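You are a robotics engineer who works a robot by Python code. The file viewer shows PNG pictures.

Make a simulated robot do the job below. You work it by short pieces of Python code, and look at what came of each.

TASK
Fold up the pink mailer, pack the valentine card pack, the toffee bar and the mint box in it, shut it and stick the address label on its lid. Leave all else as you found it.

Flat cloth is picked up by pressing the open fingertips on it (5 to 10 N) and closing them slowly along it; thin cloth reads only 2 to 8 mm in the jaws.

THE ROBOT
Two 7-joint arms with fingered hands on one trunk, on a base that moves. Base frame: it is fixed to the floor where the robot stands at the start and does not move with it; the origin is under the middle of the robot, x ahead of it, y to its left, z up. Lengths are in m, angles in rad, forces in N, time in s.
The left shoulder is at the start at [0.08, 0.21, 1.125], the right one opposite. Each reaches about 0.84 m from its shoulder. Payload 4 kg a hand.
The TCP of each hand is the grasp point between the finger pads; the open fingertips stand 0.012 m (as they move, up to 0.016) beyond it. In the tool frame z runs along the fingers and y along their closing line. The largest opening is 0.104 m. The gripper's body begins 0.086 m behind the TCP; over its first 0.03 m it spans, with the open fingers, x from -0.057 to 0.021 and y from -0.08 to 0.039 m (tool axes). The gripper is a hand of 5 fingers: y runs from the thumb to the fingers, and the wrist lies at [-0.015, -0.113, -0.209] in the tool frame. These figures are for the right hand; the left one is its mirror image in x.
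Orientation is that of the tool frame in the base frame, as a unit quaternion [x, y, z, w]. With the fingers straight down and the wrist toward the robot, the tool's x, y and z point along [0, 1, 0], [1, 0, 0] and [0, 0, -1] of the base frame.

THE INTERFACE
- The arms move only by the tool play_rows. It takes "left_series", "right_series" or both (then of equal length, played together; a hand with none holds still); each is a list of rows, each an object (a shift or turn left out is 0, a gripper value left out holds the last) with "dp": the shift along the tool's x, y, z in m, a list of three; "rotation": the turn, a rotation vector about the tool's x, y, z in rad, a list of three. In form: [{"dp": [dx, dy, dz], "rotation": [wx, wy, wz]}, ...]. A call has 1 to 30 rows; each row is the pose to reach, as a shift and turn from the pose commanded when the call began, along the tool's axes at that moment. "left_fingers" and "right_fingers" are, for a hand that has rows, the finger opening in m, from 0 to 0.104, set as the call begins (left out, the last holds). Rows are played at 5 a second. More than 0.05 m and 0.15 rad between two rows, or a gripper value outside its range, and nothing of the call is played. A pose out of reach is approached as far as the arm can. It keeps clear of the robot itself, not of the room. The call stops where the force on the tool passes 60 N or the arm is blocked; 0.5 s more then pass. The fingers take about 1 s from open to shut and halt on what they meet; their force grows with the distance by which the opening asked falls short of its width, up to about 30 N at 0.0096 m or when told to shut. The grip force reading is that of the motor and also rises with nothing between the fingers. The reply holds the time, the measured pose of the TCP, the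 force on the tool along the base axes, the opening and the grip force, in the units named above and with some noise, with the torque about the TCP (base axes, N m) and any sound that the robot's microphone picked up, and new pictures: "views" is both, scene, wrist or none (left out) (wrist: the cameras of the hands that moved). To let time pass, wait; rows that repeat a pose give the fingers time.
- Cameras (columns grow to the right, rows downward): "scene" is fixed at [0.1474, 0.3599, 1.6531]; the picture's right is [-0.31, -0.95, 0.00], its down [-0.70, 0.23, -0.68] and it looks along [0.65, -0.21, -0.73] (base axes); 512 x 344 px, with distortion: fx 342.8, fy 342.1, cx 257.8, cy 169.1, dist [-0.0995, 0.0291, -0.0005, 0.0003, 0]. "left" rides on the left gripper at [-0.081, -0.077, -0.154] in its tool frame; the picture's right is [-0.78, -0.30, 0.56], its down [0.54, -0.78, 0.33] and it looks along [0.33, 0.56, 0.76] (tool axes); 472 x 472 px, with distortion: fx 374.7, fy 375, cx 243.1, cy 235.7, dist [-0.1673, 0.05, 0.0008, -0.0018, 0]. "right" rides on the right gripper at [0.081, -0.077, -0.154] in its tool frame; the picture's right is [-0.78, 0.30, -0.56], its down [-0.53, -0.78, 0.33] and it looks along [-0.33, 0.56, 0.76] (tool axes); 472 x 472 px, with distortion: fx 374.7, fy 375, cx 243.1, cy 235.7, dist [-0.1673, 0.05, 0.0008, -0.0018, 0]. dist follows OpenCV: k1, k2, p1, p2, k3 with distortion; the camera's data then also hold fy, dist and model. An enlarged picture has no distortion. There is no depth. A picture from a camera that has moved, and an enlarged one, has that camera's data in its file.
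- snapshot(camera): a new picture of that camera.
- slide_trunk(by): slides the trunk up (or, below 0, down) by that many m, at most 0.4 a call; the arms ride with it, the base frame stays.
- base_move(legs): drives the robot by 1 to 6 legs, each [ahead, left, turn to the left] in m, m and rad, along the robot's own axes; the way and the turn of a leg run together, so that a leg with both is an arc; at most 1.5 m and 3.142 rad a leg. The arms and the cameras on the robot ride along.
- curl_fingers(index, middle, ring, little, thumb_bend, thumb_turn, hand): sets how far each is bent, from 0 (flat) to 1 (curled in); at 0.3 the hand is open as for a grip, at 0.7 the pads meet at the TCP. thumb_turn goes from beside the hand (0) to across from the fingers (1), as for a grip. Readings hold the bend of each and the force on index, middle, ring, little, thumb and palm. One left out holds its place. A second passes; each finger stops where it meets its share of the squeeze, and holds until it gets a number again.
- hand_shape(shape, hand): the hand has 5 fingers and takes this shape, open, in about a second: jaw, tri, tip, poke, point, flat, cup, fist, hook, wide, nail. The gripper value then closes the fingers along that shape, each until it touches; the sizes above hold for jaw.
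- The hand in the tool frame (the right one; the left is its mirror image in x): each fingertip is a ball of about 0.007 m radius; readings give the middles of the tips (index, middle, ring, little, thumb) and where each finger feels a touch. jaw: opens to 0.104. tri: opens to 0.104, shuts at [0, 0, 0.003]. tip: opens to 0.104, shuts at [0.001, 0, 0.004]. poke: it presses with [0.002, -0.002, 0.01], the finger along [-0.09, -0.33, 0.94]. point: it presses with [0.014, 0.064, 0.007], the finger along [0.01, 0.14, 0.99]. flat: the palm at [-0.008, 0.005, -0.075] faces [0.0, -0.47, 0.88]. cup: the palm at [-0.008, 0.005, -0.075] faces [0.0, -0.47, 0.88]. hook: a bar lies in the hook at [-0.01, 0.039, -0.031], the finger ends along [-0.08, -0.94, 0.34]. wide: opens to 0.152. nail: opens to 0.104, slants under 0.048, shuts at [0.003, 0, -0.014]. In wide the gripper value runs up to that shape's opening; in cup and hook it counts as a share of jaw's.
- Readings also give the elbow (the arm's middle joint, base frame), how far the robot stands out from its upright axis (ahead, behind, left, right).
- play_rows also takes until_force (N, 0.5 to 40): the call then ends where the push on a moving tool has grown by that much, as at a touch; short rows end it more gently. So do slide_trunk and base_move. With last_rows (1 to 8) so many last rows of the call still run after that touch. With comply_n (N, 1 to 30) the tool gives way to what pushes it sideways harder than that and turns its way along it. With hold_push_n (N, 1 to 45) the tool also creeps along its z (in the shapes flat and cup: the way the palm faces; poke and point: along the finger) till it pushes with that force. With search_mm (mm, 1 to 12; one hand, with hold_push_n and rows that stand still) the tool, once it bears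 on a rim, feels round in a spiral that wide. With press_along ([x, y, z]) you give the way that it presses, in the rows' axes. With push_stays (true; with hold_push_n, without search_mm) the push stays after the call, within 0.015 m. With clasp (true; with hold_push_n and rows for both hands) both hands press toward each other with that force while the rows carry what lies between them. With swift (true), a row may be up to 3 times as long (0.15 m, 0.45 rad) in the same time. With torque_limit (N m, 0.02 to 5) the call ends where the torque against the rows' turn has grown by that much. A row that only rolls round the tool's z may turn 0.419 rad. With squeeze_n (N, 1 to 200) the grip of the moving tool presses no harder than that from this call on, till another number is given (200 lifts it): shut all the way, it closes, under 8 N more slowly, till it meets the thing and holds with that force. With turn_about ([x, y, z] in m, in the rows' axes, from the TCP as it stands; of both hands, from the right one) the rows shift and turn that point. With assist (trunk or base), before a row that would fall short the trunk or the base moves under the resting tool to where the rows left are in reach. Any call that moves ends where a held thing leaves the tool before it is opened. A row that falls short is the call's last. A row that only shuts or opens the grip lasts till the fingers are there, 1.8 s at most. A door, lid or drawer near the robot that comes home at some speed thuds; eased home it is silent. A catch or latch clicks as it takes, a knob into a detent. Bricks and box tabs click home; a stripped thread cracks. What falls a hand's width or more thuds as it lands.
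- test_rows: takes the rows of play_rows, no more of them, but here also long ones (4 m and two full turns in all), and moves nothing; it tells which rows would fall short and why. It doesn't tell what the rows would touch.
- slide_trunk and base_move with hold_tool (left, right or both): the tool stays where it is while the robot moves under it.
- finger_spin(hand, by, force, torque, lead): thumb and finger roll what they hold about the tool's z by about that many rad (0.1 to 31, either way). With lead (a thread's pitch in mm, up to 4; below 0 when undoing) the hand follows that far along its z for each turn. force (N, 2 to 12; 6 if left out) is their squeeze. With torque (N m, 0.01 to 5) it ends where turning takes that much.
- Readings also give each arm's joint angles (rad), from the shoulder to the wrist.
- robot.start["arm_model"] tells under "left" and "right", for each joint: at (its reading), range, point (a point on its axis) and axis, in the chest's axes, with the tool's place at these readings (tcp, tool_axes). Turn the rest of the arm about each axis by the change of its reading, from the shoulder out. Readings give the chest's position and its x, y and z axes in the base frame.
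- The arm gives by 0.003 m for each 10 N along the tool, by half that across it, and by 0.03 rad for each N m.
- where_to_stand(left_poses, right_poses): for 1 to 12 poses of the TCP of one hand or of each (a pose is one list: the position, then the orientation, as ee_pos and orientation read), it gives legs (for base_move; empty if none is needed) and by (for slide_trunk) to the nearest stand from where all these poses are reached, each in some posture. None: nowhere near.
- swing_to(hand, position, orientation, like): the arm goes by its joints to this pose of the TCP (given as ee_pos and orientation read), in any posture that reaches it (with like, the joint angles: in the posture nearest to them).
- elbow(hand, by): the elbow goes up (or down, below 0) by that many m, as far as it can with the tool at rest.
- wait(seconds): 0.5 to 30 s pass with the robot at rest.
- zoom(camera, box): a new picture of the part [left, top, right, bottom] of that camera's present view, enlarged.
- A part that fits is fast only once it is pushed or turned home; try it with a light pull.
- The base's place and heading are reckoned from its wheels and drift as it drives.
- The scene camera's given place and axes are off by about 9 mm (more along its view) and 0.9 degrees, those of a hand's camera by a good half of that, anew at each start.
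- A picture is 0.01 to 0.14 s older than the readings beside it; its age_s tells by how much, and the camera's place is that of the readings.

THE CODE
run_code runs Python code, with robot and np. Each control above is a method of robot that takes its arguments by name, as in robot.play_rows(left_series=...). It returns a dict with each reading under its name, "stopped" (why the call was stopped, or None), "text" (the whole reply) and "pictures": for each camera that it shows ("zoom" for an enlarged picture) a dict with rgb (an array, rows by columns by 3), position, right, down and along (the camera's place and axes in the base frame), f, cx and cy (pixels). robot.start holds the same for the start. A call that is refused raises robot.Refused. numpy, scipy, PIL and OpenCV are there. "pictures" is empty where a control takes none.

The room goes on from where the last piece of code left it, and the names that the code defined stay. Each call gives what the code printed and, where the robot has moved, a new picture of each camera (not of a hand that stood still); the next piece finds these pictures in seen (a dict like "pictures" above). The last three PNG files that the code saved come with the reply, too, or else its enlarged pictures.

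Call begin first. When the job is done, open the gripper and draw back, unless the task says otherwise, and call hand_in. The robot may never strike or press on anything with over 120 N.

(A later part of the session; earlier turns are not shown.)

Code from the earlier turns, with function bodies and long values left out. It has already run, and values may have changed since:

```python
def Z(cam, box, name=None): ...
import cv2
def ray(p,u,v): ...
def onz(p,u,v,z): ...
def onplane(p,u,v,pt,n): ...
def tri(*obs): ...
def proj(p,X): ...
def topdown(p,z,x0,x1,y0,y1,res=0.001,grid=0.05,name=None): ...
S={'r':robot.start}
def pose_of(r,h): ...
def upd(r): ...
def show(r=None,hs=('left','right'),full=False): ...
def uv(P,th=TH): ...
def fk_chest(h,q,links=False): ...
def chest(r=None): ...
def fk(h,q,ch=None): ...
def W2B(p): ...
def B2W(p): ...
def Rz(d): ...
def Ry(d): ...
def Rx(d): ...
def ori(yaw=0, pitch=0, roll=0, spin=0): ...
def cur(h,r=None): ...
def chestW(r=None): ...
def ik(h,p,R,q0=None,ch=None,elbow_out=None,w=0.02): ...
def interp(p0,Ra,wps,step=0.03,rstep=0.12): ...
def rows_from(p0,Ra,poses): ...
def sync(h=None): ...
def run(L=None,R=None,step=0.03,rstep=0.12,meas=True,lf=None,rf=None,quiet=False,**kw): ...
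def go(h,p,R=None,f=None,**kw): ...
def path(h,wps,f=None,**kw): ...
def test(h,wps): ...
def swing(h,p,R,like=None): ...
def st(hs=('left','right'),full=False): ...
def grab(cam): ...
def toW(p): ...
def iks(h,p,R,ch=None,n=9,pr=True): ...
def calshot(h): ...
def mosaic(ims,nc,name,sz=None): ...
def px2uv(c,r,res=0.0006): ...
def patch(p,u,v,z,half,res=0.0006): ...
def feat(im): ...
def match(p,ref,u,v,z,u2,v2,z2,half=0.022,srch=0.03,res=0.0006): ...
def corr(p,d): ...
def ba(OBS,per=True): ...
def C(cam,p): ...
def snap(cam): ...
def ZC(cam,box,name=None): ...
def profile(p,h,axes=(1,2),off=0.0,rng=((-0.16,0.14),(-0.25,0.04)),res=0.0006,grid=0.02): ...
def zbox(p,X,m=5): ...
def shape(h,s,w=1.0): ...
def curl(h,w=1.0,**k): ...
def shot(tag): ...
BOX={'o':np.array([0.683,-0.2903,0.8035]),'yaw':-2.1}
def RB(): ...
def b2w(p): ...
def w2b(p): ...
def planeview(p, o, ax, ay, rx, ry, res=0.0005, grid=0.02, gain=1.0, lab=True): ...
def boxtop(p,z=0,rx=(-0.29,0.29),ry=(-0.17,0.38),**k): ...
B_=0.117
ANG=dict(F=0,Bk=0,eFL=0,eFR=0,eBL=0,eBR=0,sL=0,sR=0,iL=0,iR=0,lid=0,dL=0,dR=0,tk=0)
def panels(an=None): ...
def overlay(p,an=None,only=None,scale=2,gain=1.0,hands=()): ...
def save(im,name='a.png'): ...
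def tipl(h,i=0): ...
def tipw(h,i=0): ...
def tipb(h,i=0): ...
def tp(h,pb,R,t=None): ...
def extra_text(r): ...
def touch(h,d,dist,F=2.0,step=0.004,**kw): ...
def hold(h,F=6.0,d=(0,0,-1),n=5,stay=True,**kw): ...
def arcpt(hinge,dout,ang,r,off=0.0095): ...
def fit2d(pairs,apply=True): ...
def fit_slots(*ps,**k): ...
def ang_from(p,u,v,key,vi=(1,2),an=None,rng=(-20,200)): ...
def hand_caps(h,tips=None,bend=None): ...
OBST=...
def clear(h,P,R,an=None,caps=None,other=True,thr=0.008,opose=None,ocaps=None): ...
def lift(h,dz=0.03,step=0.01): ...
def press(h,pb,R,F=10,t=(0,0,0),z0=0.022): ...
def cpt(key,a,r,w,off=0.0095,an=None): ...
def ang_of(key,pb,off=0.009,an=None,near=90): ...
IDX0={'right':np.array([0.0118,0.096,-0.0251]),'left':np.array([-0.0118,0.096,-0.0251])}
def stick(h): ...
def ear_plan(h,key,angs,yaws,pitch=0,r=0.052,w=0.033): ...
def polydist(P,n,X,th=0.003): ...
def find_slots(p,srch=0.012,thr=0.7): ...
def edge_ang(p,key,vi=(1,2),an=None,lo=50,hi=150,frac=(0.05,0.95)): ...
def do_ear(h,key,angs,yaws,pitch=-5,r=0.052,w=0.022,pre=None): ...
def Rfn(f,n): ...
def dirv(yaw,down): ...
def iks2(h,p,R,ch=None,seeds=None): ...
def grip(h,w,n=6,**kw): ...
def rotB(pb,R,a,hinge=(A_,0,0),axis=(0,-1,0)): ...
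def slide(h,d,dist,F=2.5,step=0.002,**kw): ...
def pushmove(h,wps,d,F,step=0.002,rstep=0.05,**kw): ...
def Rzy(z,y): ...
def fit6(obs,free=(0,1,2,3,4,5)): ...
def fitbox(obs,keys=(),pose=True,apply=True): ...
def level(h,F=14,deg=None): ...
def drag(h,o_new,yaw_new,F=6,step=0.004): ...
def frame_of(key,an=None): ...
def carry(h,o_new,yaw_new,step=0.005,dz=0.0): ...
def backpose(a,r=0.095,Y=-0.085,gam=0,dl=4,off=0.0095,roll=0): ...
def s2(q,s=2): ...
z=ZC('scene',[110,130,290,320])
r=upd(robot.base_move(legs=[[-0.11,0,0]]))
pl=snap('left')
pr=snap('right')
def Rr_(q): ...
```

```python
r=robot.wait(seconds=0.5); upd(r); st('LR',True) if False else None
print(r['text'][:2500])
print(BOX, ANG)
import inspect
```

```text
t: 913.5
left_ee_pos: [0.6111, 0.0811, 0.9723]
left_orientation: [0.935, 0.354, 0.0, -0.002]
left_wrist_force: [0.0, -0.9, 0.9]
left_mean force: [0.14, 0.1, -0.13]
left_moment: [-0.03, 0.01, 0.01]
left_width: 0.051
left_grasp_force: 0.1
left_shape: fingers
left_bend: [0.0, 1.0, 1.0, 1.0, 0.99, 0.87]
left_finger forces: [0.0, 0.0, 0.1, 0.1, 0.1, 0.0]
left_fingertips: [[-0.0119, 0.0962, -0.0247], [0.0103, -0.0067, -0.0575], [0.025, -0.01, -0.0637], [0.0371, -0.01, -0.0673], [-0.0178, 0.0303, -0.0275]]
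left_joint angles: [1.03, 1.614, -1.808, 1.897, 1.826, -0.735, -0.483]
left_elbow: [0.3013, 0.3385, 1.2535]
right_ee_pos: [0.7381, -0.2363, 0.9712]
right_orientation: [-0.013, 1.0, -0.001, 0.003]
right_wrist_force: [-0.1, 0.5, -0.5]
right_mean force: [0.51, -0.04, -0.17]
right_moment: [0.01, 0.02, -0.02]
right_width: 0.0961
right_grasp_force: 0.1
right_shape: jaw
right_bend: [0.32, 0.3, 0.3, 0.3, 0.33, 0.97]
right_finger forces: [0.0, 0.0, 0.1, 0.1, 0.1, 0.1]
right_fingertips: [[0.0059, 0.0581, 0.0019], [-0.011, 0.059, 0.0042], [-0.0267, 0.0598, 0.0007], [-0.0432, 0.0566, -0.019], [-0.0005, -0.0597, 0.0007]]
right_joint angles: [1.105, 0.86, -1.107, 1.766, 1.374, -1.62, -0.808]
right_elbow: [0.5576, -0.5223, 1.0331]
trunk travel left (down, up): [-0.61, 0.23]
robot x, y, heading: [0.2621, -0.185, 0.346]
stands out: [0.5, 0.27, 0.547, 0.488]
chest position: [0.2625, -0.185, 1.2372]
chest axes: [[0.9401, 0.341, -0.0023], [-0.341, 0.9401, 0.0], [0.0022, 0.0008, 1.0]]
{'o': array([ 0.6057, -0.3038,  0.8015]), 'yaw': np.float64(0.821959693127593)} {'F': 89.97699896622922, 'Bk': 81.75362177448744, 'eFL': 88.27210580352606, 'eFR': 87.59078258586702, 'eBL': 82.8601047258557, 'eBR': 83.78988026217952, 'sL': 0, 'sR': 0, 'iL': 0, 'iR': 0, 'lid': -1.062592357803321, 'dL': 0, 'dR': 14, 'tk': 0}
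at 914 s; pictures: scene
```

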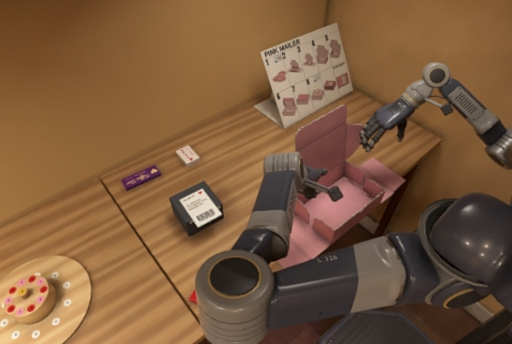

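```python
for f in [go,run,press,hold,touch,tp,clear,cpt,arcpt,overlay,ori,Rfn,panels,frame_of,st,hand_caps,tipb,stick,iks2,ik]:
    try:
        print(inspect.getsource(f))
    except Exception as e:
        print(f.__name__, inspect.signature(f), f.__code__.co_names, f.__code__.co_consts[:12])
pl=snap('left'); pr=snap('right')
a=overlay(pl); b=overlay(pr)
print(type(a))
```

```text
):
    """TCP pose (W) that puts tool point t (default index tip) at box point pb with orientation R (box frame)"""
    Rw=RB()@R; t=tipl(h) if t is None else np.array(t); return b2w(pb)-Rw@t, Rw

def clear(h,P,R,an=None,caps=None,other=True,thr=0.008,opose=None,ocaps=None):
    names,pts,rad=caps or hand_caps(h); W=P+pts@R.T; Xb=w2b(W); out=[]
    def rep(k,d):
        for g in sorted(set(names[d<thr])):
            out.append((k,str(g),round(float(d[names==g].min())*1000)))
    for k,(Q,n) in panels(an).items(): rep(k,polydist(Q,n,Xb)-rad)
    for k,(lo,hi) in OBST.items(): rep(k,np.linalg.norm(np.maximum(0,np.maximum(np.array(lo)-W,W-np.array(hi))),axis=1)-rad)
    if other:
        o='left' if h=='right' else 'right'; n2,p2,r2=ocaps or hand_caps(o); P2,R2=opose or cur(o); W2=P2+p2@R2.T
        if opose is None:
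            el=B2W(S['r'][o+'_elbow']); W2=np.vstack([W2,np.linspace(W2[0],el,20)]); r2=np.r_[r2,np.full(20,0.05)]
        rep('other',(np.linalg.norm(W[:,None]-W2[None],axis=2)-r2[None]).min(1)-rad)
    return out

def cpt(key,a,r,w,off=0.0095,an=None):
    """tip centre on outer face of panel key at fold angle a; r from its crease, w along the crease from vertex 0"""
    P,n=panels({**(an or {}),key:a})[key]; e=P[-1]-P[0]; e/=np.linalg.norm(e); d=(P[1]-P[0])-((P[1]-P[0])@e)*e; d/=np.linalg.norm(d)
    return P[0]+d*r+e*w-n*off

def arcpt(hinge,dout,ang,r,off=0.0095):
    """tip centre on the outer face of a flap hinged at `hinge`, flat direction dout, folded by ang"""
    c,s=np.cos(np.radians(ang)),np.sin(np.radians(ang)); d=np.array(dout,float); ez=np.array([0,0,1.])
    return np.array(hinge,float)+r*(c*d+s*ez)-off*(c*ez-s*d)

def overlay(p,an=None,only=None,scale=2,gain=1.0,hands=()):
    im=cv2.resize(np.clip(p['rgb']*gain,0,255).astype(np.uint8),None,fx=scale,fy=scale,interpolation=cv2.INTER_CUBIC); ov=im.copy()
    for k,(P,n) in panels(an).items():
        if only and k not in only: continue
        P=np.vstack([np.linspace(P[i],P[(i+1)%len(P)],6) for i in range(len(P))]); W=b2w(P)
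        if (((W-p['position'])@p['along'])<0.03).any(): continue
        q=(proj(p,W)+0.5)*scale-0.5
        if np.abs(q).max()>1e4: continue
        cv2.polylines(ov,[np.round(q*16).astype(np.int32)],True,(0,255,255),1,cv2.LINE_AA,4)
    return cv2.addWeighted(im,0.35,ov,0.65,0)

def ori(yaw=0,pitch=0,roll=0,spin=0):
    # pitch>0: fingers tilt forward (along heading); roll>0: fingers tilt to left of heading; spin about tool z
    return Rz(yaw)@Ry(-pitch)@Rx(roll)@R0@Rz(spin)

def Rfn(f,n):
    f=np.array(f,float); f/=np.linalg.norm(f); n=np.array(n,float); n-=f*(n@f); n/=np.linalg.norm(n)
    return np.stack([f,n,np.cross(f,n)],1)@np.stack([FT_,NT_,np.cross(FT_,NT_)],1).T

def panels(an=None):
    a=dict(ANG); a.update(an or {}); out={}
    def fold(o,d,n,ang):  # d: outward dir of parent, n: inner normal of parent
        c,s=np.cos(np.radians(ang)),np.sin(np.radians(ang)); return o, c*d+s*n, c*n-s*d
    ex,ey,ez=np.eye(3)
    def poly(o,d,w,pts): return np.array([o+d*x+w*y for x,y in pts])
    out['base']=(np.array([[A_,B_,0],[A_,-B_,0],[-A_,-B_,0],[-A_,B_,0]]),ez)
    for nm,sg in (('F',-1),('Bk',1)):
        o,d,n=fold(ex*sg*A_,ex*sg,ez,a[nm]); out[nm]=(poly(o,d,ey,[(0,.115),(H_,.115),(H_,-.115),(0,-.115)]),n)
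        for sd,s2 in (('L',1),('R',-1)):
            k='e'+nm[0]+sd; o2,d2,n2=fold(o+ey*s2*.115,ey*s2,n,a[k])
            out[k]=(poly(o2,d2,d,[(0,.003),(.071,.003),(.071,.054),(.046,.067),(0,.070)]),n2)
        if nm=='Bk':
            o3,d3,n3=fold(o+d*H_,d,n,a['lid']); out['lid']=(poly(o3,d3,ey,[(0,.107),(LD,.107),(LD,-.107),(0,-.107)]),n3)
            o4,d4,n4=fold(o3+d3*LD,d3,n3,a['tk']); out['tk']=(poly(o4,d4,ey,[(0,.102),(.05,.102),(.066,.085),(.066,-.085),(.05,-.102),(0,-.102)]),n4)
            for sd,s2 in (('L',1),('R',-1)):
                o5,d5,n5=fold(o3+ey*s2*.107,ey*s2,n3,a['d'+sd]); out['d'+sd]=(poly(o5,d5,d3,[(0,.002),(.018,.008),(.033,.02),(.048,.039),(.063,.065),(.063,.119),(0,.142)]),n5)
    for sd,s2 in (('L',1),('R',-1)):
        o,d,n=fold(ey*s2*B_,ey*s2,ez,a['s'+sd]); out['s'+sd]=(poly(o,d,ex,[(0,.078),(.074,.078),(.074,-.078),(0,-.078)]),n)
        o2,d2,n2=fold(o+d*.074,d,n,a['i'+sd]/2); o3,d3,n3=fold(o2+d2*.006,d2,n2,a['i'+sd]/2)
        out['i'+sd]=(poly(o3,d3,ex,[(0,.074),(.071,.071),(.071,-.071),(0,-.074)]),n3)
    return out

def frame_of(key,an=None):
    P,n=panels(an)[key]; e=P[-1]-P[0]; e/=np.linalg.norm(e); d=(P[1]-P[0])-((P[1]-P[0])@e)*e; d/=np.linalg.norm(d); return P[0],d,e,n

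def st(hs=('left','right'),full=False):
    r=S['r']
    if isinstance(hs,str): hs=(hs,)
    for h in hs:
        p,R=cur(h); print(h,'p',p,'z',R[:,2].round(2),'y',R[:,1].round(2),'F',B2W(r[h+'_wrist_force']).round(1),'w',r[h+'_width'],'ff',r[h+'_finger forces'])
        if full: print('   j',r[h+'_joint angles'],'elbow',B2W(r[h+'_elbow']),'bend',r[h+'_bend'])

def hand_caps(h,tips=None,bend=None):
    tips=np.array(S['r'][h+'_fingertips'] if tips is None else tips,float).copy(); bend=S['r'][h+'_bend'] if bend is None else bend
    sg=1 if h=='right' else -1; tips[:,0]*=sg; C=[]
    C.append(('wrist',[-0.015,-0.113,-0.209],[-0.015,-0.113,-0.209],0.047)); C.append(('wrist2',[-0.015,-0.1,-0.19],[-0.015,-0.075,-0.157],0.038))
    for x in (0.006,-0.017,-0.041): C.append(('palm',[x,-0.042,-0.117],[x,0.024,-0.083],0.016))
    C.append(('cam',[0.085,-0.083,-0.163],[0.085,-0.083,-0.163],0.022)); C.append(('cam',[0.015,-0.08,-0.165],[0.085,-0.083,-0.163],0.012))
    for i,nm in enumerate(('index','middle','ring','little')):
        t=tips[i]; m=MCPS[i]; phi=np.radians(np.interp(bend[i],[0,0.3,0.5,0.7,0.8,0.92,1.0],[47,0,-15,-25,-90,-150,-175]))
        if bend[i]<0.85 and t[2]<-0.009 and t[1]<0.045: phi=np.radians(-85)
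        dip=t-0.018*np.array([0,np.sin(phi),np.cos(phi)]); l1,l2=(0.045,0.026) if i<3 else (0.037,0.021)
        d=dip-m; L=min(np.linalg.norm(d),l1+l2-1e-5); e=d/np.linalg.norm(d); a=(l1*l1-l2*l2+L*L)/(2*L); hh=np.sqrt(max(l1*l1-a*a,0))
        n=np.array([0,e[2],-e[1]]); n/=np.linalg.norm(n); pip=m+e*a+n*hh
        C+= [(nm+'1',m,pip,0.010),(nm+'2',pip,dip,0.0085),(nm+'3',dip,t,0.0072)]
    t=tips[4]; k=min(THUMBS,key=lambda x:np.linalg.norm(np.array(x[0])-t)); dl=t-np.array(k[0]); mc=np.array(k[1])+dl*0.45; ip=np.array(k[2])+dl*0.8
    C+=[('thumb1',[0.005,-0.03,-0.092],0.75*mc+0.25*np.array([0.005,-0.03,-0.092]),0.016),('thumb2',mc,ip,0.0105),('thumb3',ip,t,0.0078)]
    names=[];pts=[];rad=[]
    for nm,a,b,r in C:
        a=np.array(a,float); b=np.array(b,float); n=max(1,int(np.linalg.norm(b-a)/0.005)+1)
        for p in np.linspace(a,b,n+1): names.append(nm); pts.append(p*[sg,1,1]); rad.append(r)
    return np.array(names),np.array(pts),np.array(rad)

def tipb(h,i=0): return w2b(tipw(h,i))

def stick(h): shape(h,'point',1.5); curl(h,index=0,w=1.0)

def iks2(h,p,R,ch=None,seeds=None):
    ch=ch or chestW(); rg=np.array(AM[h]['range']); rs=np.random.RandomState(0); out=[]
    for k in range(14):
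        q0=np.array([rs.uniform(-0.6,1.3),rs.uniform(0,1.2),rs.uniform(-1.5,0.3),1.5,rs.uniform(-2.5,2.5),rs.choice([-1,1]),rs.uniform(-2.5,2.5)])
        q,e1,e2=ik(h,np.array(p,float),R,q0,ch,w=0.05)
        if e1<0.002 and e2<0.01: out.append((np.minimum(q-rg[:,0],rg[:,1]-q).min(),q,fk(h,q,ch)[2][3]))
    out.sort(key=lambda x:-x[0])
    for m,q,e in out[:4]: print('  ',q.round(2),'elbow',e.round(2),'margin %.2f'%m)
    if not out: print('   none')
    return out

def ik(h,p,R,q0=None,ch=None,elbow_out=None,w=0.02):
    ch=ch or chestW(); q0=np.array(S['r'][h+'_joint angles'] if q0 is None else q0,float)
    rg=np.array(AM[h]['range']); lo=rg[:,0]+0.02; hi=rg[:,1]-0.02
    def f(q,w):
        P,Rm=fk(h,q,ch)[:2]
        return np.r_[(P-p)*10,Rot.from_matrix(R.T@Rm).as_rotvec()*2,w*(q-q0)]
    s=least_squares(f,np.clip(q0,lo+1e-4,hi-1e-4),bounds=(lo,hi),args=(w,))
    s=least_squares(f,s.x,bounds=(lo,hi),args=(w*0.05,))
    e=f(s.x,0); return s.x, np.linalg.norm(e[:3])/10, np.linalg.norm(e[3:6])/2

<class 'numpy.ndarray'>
at 916 s; pictures: none, as the robot has not moved
```

```python
save(a,'a.png'); save(b,'b.png')
```

```text
at 916 s; pictures: a.png, b.png
```

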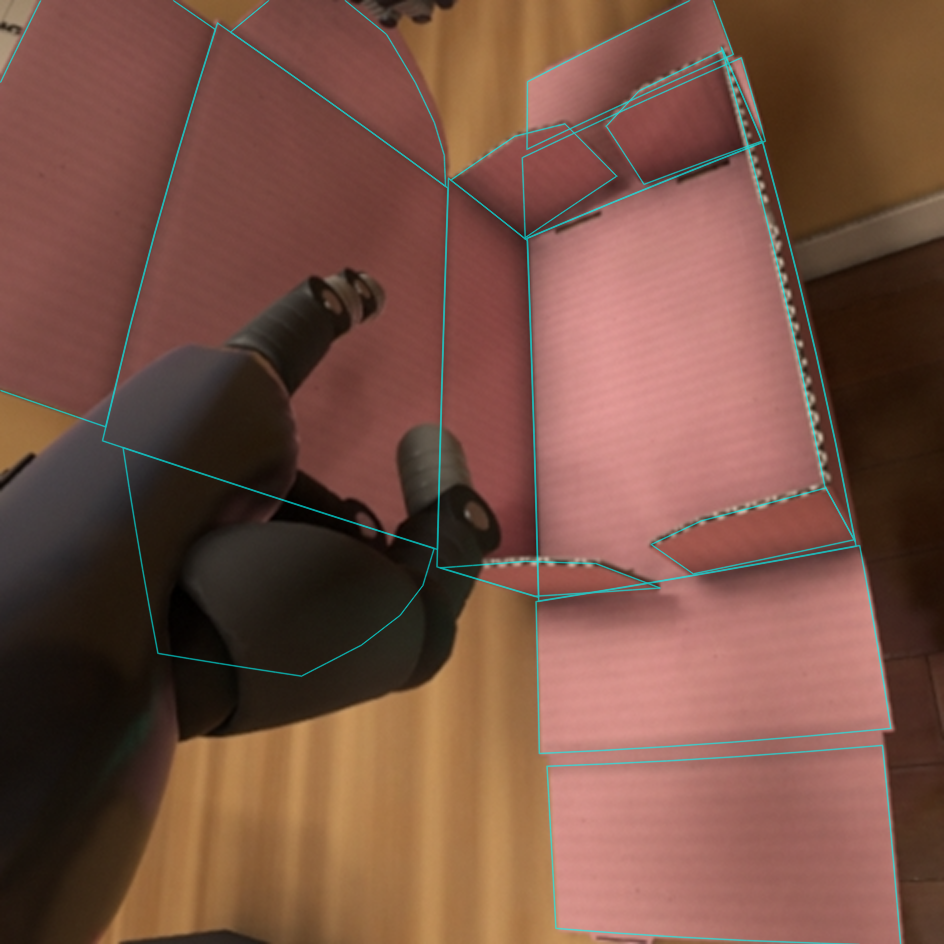

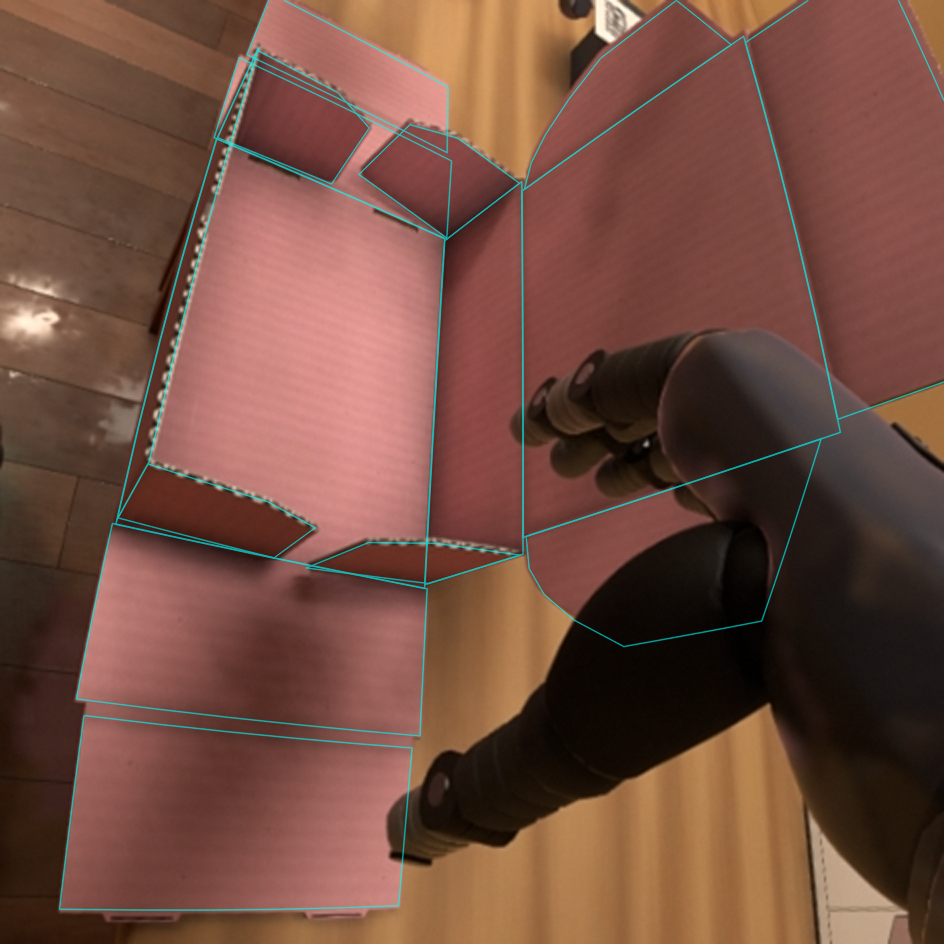

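```python
for f in [press,hold,touch,test,carry]: pass
print(IDX0, OBST)
for yaw in (10,30,45):
    P,R=tp('right',[-0.066,-0.24,-0.013],ori(yaw,23),IDX0['right'])
    print('yaw',yaw,P, 'wrist',P+R@np.array([-0.015,-0.113,-0.209]))
    iks2('right',P,R)
print('left hold')
for yaw in (-90,-70):
    P,R=tp('left',[-0.005,0.055,0.012],ori(yaw,1),(0,0,0))
    print(P); iks2('left',P,R)
print(fk('left',np.array(S['r']['left_joint angles']),chestW())[2])
print(fk('right',np.array(S['r']['right_joint angles']),chestW())[2])
```

```text
{'right': array([ 0.0118,  0.096 , -0.0251]), 'left': array([-0.0118,  0.096 , -0.0251])} {'dispenser': ([0.787, -0.01, 0.8], [0.904, 0.115, 0.878]), 'card': ([0.985, -0.88, 0.8], [1.15, -0.41, 1.12]), 'wallR': ([-1, -1.5, 0], [2, -0.87, 2]), 'cards': ([0.58, 0.08, 0.8], [0.685, 0.215, 0.815]), 'table': ([0.548, -0.88, 0.76], [1.22, 1.0, 0.8]), 'label': ([0.755, 0.011, 0.875], [0.876, 0.097, 0.88])}
yaw 10 [ 0.4682 -0.571   0.7279] wrist [ 0.2887 -0.6206  0.8761]
   [ 0.97 -0.43  0.22  1.6  -1.92  1.23  1.3 ] elbow [ 0.18 -0.36  0.97] margin 0.73
   [ 0.86 -0.44  0.27  1.6   1.27 -1.18 -1.82] elbow [ 0.17 -0.36  0.97] margin 0.71
   [ 0.76 -0.45  0.31  1.6  -1.84  1.15  1.33] elbow [ 0.16 -0.37  0.98] margin 0.70
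   [ 0.68 -0.46  0.35  1.6  -1.81  1.11  1.34] elbow [ 0.15 -0.37  0.98] margin 0.69
yaw 30 [ 0.4818 -0.5951  0.7279] wrist [ 0.33   -0.7031  0.8761]
   [-0.66 -0.7   0.93  1.4   1.94 -0.89 -1.86] elbow [ 0.09 -0.59  1.02] margin 0.45
   [ 0.65 -0.14  0.53  1.4  -2.04  1.56  1.24] elbow [ 0.22 -0.43  0.94] margin 0.45
   [ 0.7  -0.14  0.49  1.4  -2.05  1.57  1.24] elbow [ 0.22 -0.43  0.94] margin 0.44
   [ 0.77 -0.13  0.42  1.4  -2.07  1.58  1.23] elbow [ 0.23 -0.43  0.94] margin 0.43
yaw 45 [ 0.4969 -0.6093  0.7279] wrist [ 0.3783 -0.7529  0.8761]
   [-0.88 -0.33  1.63  1.21  1.4  -1.49 -1.89] elbow [ 0.18 -0.54  0.95] margin 0.52
   [-1.11 -0.84  1.03  1.21  2.22 -0.98 -2.02] elbow [ 0.14 -0.67  1.04] margin 0.31
   [ 1.53  0.1  -0.41  1.21 -2.14  1.74  1.15] elbow [ 0.25 -0.49  0.94] margin 0.27
   [ 1.22  0.09 -0.06  1.21 -2.19  1.76  1.13] elbow [ 0.26 -0.48  0.94] margin 0.25
left hold
[ 0.5999 -0.2489  0.8135]
   [ 0.67  0.74 -1.49  1.46 -1.89  1.1   2.21] elbow [0.41 0.09 1.01] margin 0.79
   [ 0.59  1.18 -1.96  1.46  1.74 -0.65 -0.88] elbow [0.48 0.12 1.13] margin 0.61
   [ 0.41  0.4  -0.85  1.46  0.9  -1.42 -1.11] elbow [0.35 0.   0.96] margin 0.59
   [ 0.26  0.35 -0.63  1.46  0.82 -1.48 -1.16] elbow [ 0.34 -0.02  0.95] margin 0.53
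[ 0.5999 -0.2489  0.8135]
   [ 0.62  0.3  -1.07  1.61  0.72 -1.25 -0.76] elbow [0.32 0.01 0.95] margin 0.76
   [ 0.39  0.22 -0.75  1.61  0.64 -1.31 -0.84] elbow [ 0.3  -0.02  0.94] margin 0.69
   [ 0.28  0.21 -0.61  1.61  0.62 -1.33 -0.86] elbow [ 0.3  -0.03  0.94] margin 0.68
   [ 0.25  0.2  -0.58  1.61  0.61 -1.34 -0.87] elbow [ 0.3  -0.03  0.94] margin 0.67
[[ 0.261  -0.0555  1.3076]
 [ 0.261  -0.0554  1.2376]
 [ 0.3074  0.0217  1.2416]
 [ 0.3989  0.2112  1.2557]
 [ 0.444   0.1271  1.2335]
 [ 0.5723 -0.024   1.1851]
 [ 0.5878 -0.0629  1.1292]]
[[ 0.2605 -0.4755  1.307 ]
 [ 0.2606 -0.4755  1.237 ]
 [ 0.2912 -0.5362  1.1782]
 [ 0.3439 -0.6811  1.0342]
 [ 0.415  -0.6427  1.0898]
 [ 0.5877 -0.588   1.1836]
 [ 0.6013 -0.5481  1.1277]]
at 916 s; pictures: none, as the robot has not moved
```

```python
ch=chestW(); print(ch)
def chs(du=0,dv=0,dz=0):
    c=chestW(); return (c[0]+np.array([du,dv,dz]),c[1])
def ikseq(h,poses,q0,ch,w=0.05):
    q=np.array(q0,float)
    for P,R in poses:
        q,e1,e2=ik(h,np.array(P,float),R,q,ch,w=w); J=fk(h,q,ch)[2]
        print('  ',q.round(2),'elbow',J[3].round(2),'err %.3f %.3f'%(e1,e2))
    return q
poses=[tp('right',[-0.066,-0.24,-0.013],ori(30,23),IDX0['right']),
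       tp('right',[-0.03,-0.21,0.08],ori(45,15),IDX0['right']),
       tp('right',[-0.0,-0.125,0.123],ori(60,5),IDX0['right']),
       tp('right',[-0.0,-0.09,0.04],ori(90,0),(0,0,0))]
for du,dz in ((-0.12,0),(-0.12,-0.08),(-0.16,-0.08)):
    print(du,dz)
    c=chs(du,0,dz)
    ikseq('right',poses[::-1],S['r']['right_joint angles'],c)
    ikseq('left',[tp('left',[-0.005,0.055,0.012],ori(-90,1),(0,0,0))],[0.9,0.7,-1.1,1.8,1.0,-1.5,-0.6],c)
```

```text
(array([ 0.1834, -0.2636,  1.2372]), array([[ 1.    ,  0.0011,  0.0023],
       [-0.0011,  1.    , -0.    ],
       [-0.0023, -0.    ,  1.    ]]))
-0.12 0
   [ 0.51  0.94 -1.09  0.93  1.44 -1.36 -1.38] elbow [ 0.34 -0.61  1.05] err 0.000 0.000
   [ 1.02  0.76 -1.03  1.37  1.28 -1.39 -1.04] elbow [ 0.23 -0.65  1.01] err 0.000 0.000
   [ 1.37  0.46 -0.98  1.39  1.24 -1.34 -1.28] elbow [ 0.15 -0.6   0.96] err 0.000 0.000
   [ 1.62  0.1  -0.83  1.23  1.18 -1.25 -1.7 ] elbow [ 0.13 -0.49  0.94] err 0.000 0.000
   [ 0.24  0.85 -0.97  0.88  1.3  -1.21 -1.24] elbow [0.35 0.01 1.03] err 0.000 0.000
-0.12 -0.08
   [ 0.54  1.05 -1.06  1.07  1.47 -1.48 -1.23] elbow [ 0.35 -0.62  1.  ] err 0.000 0.000
   [ 0.99  0.9  -0.96  1.46  1.36 -1.5  -0.87] elbow [ 0.25 -0.68  0.96] err 0.000 0.000
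   [ 1.36  0.57 -0.94  1.56  1.28 -1.45 -1.06] elbow [ 0.16 -0.63  0.9 ] err 0.000 0.000
   [ 1.61  0.07 -0.78  1.52  1.09 -1.39 -1.47] elbow [ 0.13 -0.48  0.86] err 0.000 0.000
   [ 0.29  0.94 -0.96  1.06  1.31 -1.35 -1.07] elbow [0.36 0.03 0.97] err 0.000 0.000
-0.16 -0.08
   [ 0.41  1.13 -1.01  0.82  1.5  -1.47 -1.34] elbow [ 0.34 -0.6   1.02] err 0.000 0.000
   [ 0.88  0.98 -0.93  1.29  1.38 -1.46 -0.92] elbow [ 0.24 -0.67  0.98] err 0.000 0.000
   [ 1.21  0.66 -0.9   1.42  1.31 -1.37 -1.06] elbow [ 0.15 -0.64  0.91] err 0.000 0.000
   [ 1.47  0.2  -0.82  1.42  1.16 -1.24 -1.39] elbow [ 0.09 -0.52  0.86] err 0.000 0.000
   [ 0.18  1.04 -0.89  0.81  1.35 -1.34 -1.19] elbow [0.35 0.   0.99] err 0.000 0.000
at 916 s; pictures: none, as the robot has not moved
```

```python
run(L=[(cur('left')[0]+[0,0,0.05],cur('left')[1])],R=[(cur('right')[0]+[0,0,0.05],cur('right')[1])])
r=upd(robot.base_move(legs=[[-0.11,0,0]])); print(r['stopped'],r['robot x, y, heading'])
r=upd(robot.slide_trunk(by=-0.05)); print(r['stopped'])
shape('left','jaw',1.0)
run(L=[([0.595,-0.15,0.975],ori(-70,0))],R=[([0.595,-0.475,0.975],ori(70,0))])
st(full=True); print(chestW()[0])
pl=snap('left'); pr=snap('right')
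save(overlay(pl),'a.png'); save(overlay(pr),'b.png')
```

```text
None [0.1546, -0.2228, 0.352]
None
left p [ 0.5955 -0.1496  0.9734] z [-0.  0. -1.] y [ 0.34 -0.94 -0.  ] F [-0.2  0.1 -0.3] w 0.1016 ff [0.0, 0.0, 0.1, 0.0, 0.0, 0.1]
   j [0.78, 1.634, -1.641, 1.48, 2.019, -0.963, -0.66] elbow [0.3515 0.1679 1.2066] bend [0.31, 0.3, 0.3, 0.3, 0.3, 0.97]
right p [ 0.5955 -0.4748  0.9756] z [-0.  0. -1.] y [0.34 0.94 0.  ] F [ 0.2 -1.2  0. ] w 0.0961 ff [0.1, 0.1, 0.0, 0.1, 0.0, 0.1]
   j [0.827, 1.133, -0.979, 1.405, 1.482, -1.585, -0.803] elbow [ 0.3202 -0.6834  1.0488] bend [0.32, 0.3, 0.3, 0.3, 0.33, 0.97]
[ 0.0764 -0.2646  1.1852]
at 927 s; pictures: scene, right, left, a.png, b.png
```

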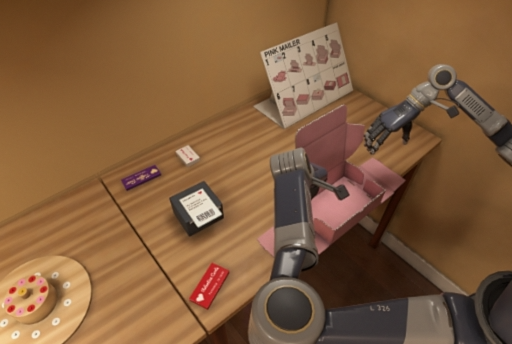

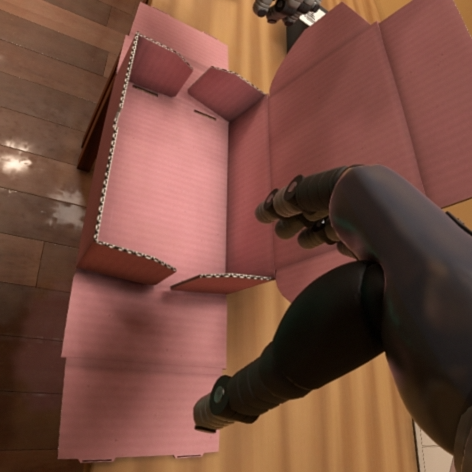

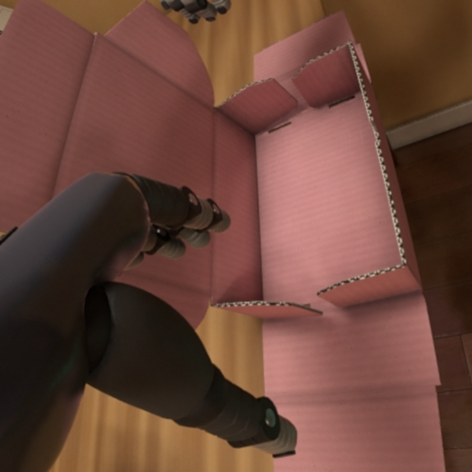

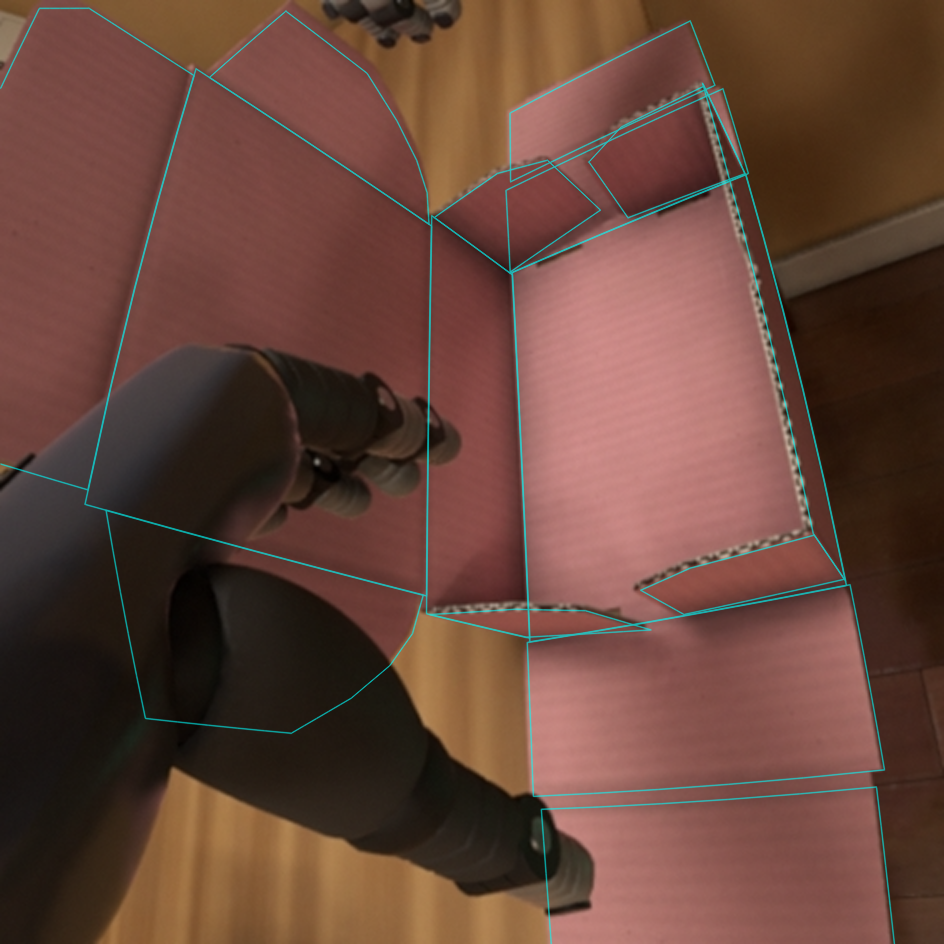

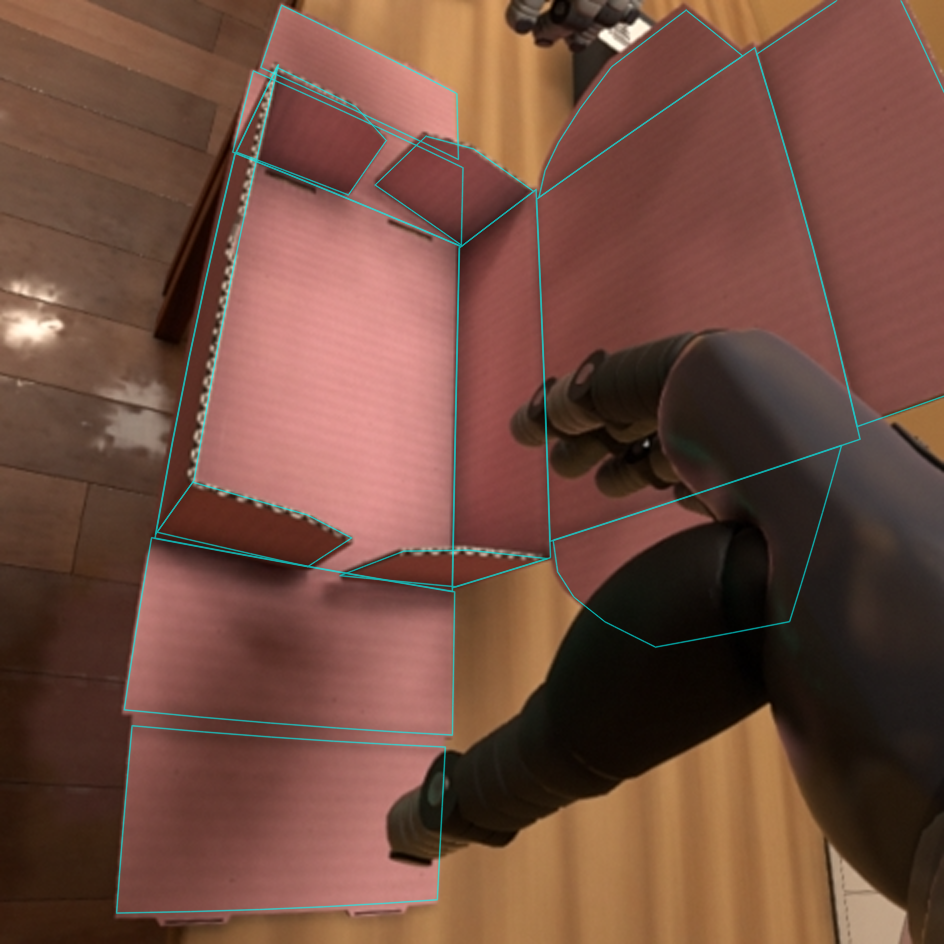

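```python
r=upd(robot.elbow(hand='left',by=-0.1)); print(r['stopped'])
grip('left',0.06,n=6); stick('right')
st(full=True); print(S['r']['left_fingertips'])
for Y in (0.04,0.05,0.06):
    print(Y,clear('left',*tp('left',[-0.008,Y,0.0125],ori(-90,1),(0,0,0)),other=False,thr=0.015))
T=IDX0['right']
for pb in ([-0.10,-0.255,-0.014],[-0.064,-0.235,-0.014]):
    print(clear('right',*tp('right',pb,ori(30,23),T),other=False,thr=0.015))
print(tipl('right'))
```

```text
None
left p [ 0.5945 -0.1496  0.9743] z [-0. -0. -1.] y [ 0.34 -0.94  0.  ] F [-0.7 -0.5 -0.4] w 0.0605 ff [0.0, 0.0, 0.0, 0.0, 0.0, 0.1]
   j [0.747, 1.314, -1.274, 1.485, 1.621, -1.281, -0.565] elbow [0.3529 0.1559 1.1024] bend [0.47, 0.47, 0.47, 0.47, 0.47, 0.99]
right p [ 0.5956 -0.4747  0.976 ] z [-0.  0. -1.] y [0.34 0.94 0.  ] F [0.4 0.1 0.2] w 0.0506 ff [0.1, 0.0, 0.0, 0.1, 0.0, 0.0]
   j [0.827, 1.134, -0.974, 1.408, 1.482, -1.592, -0.798] elbow [ 0.3192 -0.6829  1.0447] bend [0.0, 1.0, 1.0, 1.0, 0.99, 0.87]
[[-0.0052, 0.037, 0.0037], [0.0104, 0.0367, 0.0042], [0.0275, 0.0379, 0.0011], [0.0433, 0.039, -0.0124], [0.0002, -0.0383, 0.0024]]
0.04 [('base', 'index3', 1), ('base', 'middle3', 0), ('base', 'ring3', 3), ('base', 'thumb3', 0), ('table', 'index3', 4), ('table', 'middle3', 3), ('table', 'ring3', 6), ('table', 'thumb3', 3)]
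0.05 [('base', 'index3', 1), ('base', 'middle3', 0), ('base', 'ring3', 3), ('base', 'thumb3', 0), ('eFL', 'thumb1', 12), ('eFL', 'thumb2', 9), ('eFL', 'thumb3', 12), ('table', 'index3', 4), ('table', 'middle3', 3), ('table', 'ring3', 6), ('table', 'thumb3', 3)]
0.06 [('base', 'index3', 1), ('base', 'middle3', 0), ('base', 'ring3', 3), ('base', 'thumb3', 0), ('eFL', 'thumb1', 4), ('eFL', 'thumb2', -1), ('eFL', 'thumb3', 2), ('eBL', 'thumb2', 13), ('sL', 'thumb3', 12), ('table', 'index3', 4), ('table', 'middle3', 3), ('table', 'ring3', 6), ('table', 'thumb3', 3)]
[]
[('iR', 'index1', 13), ('iR', 'index2', 1), ('iR', 'index3', 2), ('table', 'index2', 8), ('table', 'index3', -5)]
[ 0.0117  0.0962 -0.0241]
at 939 s; pictures: scene, right, left
```

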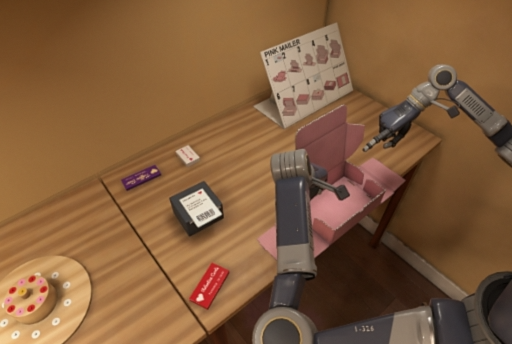

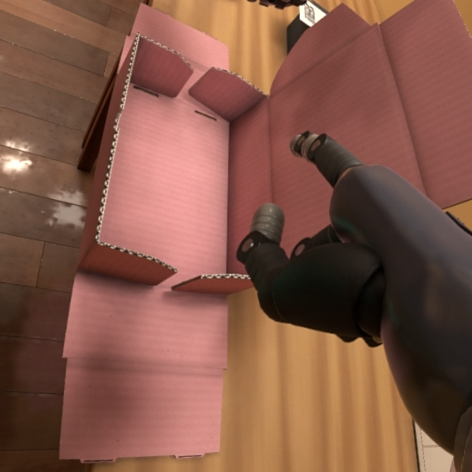

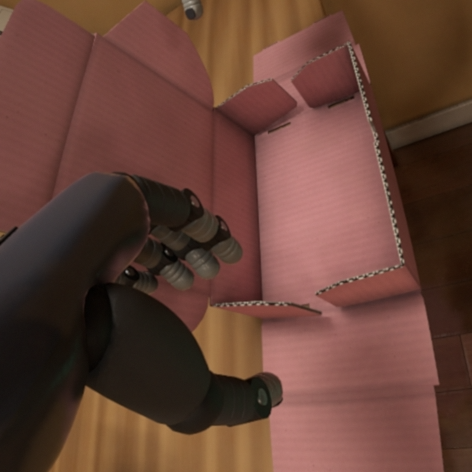

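```python
go('left',*tp('left',[-0.008,0.048,0.16],ori(-90,1),(0,0,0)))
press('left',[-0.008,0.048],ori(-90,1),F=15)
st('left')
ws=[tp('right',[-0.12,-0.26,0.09],ori(40,15),T),tp('right',[-0.105,-0.258,-0.013],ori(30,23),T)]
print(test('right',ws))
path('right',ws)
st(full=True); print(tipb('right'))
pr=snap('right'); save(overlay(pr),'b.png')
```

```text
None 
left p [ 0.5949 -0.2555  0.8152] z [ 0. -0. -1.] y [ 0.01 -1.    0.  ] F [-1.4  0.2 15.5] w 0.0616 ff [1.0, 2.6, 0.0, 0.1, 12.0, 0.1]
every row is in reach
right fingertips at the last pose, as now bent (base frame): [[0.667, -0.356, 0.787], [0.616, -0.452, 0.777], [0.625, -0.466, 0.781], [0.633, -0.475, 0.784], [0.624, -0.399, 0.764]]
left p [ 0.5958 -0.2555  0.8136] z [ 0.   -0.01 -1.  ] y [ 0.01 -1.    0.01] F [-0.8  1.  14.6] w 0.058 ff [2.5, 0.5, 0.0, 0.0, 11.9, 0.0]
   j [0.389, 1.063, -1.375, 1.098, 1.581, -1.112, -1.03] elbow [0.3849 0.0618 1.0328] bend [0.49, 0.48, 0.47, 0.47, 0.48, 1.0]
right p [ 0.4412 -0.6116  0.7271] z [ 0.33  0.2  -0.92] y [0.79 0.48 0.39] F [-0.  -0.1  0. ] w 0.0506 ff [0.0, 0.0, 0.1, 0.0, 0.0, 0.0]
   j [1.632, 0.007, -0.579, 1.478, 1.049, -1.55, -1.66] elbow [ 0.138  -0.4603  0.8833] bend [0.0, 1.0, 1.0, 1.0, 0.99, 0.87]
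[-0.1063 -0.2552 -0.0149]
at 949 s; pictures: scene, right, left, b.png
```

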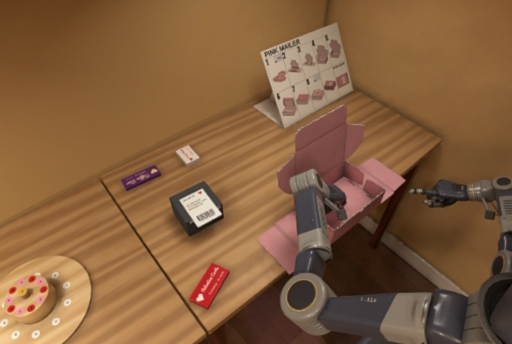

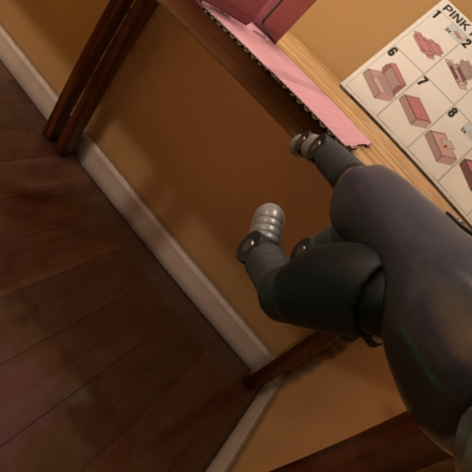

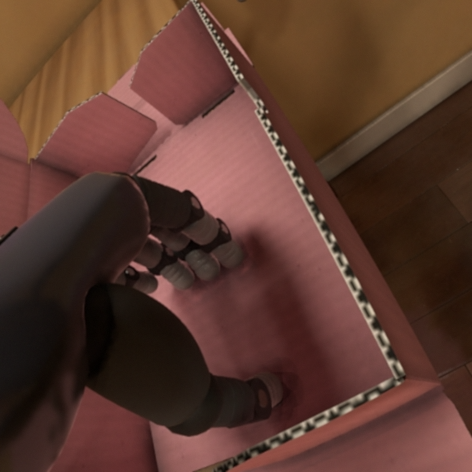

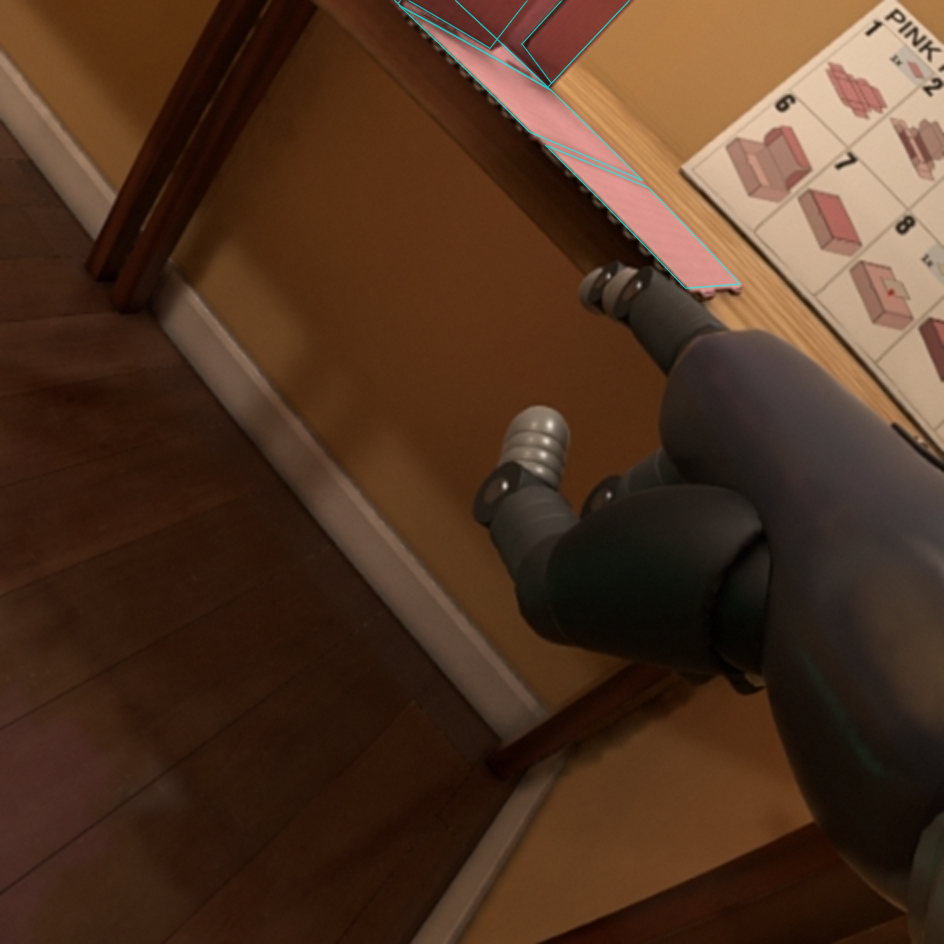

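```python
Rs=ori(30,23)
go('right',*tp('right',[-0.075,-0.24,-0.014],Rs,T),step=0.01)
r=touch('right',[1,0.2,0],0.018,F=1.5,step=0.003)
print(tipb('right'),S['r']['right_finger forces'],S['r']['right_bend']); st('right')
```

```text
STOPPED: stopped in row 6 (right hand): the force on the tool changed by as much as was asked; the commanded pose now lies on the row's line, as far along as the tool got
stopped in row 6 (right hand): the force on the tool changed by as much as was asked; the commanded pose now lies on the row's line, as far along as the tool got
[-0.0565 -0.2381 -0.0139] [0.4, 0.1, 0.0, 0.0, 0.0, 0.0] [0.01, 1.0, 1.0, 1.0, 0.99, 0.87]
right p [ 0.492  -0.5925  0.7282] z [ 0.34  0.2  -0.92] y [0.79 0.47 0.39] F [-0.6 -0.1  0.7] w 0.0494 ff [0.4, 0.1, 0.0, 0.0, 0.0, 0.0]
at 952 s; pictures: scene, right
```

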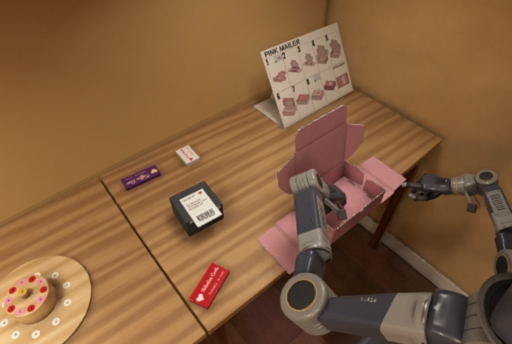

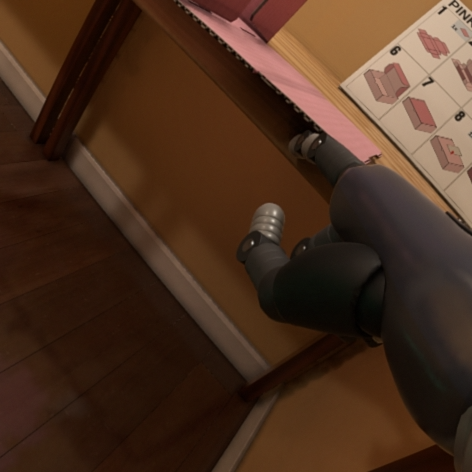

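```python
ws=[tp('right',p,Rs,T) for p in ([-0.0585,-0.238,-0.013],[-0.058,-0.238,0.006],[-0.054,-0.238,0.020])]
path('right',ws,step=0.005)
print(tipb('right'),S['r']['right_finger forces'],S['r']['right_bend']); st('right')
p1=snap('right')
if tipb('right')[2]>0.009:
    path('right',[tp('right',[-0.035,-0.236,0.032],Rs,T)],step=0.006)
    print(tipb('right'),S['r']['right_finger forces'],S['r']['right_bend']); st()
save(p1['rgb'],'a.png')
```

```text
[-0.0538 -0.2367  0.0219] [0.6, 0.0, 0.0, 0.0, 0.0, 0.0] [0.0, 1.0, 1.0, 1.0, 0.99, 0.87]
right p [ 0.4939 -0.5937  0.7591] z [ 0.34  0.2  -0.92] y [0.79 0.47 0.39] F [ 0.3 -0.4  0. ] w 0.0528 ff [0.6, 0.0, 0.0, 0.0, 0.0, 0.0]
[-0.0351 -0.2421  0.0238] [0.8, 0.0, 0.0, 0.1, 0.0, 0.1] [0.07, 1.0, 1.0, 1.0, 0.99, 0.87]
left p [ 0.5958 -0.2555  0.8136] z [ 0.   -0.01 -1.  ] y [ 0.01 -1.    0.01] F [-0.1  1.6 15. ] w 0.058 ff [2.7, 0.6, 0.0, 0.0, 11.7, 0.1]
right p [ 0.5126 -0.5907  0.7734] z [ 0.33  0.2  -0.92] y [0.79 0.47 0.39] F [-0.8 -0.9 -1.4] w 0.0457 ff [0.8, 0.0, 0.0, 0.1, 0.0, 0.1]
at 956 s; pictures: scene, right, a.png
```

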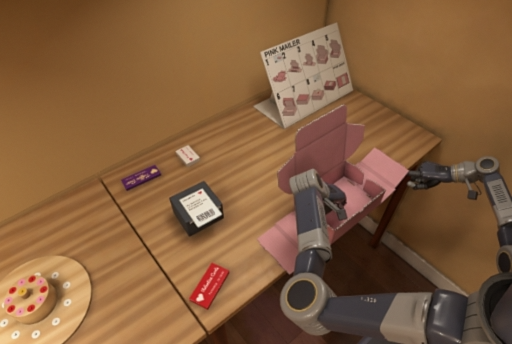

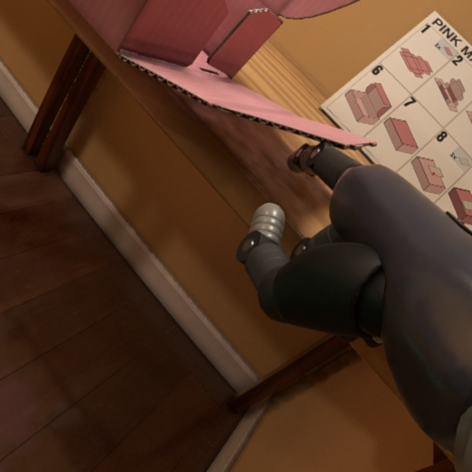

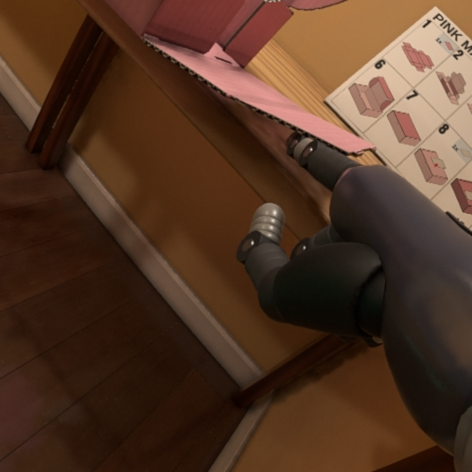

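```python
def sidept(sg,a,r,X,off=0.0095): return arcpt([X,sg*B_,0],[0,sg,0],a,r,off)
spec=[(25,-0.032,33,23),(35,-0.028,40,23),(45,-0.022,48,22),(55,-0.016,55,20),(65,-0.012,60,18)]
ws=[tp('right',sidept(-1,a,0.118,X),ori(y,p),T) for a,X,y,p in spec]
caps=hand_caps('right')
for w,s in zip(ws,spec): print(s,clear('right',*w,an={'sR':s[0]-5,'iR':15},thr=0.006))
print(test('right',ws))
```

```text
(25, -0.032, 33, 23) [('iR', 'index1', -5), ('iR', 'index2', -3)]
(35, -0.028, 40, 23) [('iR', 'index1', 3), ('iR', 'index2', 4)]
(45, -0.022, 48, 22) []
(55, -0.016, 55, 20) []
(65, -0.012, 60, 18) []
every row is in reach
right fingertips at the last pose, as now bent (base frame): [[0.729, -0.252, 0.897], [0.727, -0.357, 0.903], [0.742, -0.364, 0.908], [0.754, -0.367, 0.911], [0.708, -0.308, 0.886]]
at 956 s; pictures: scene
```

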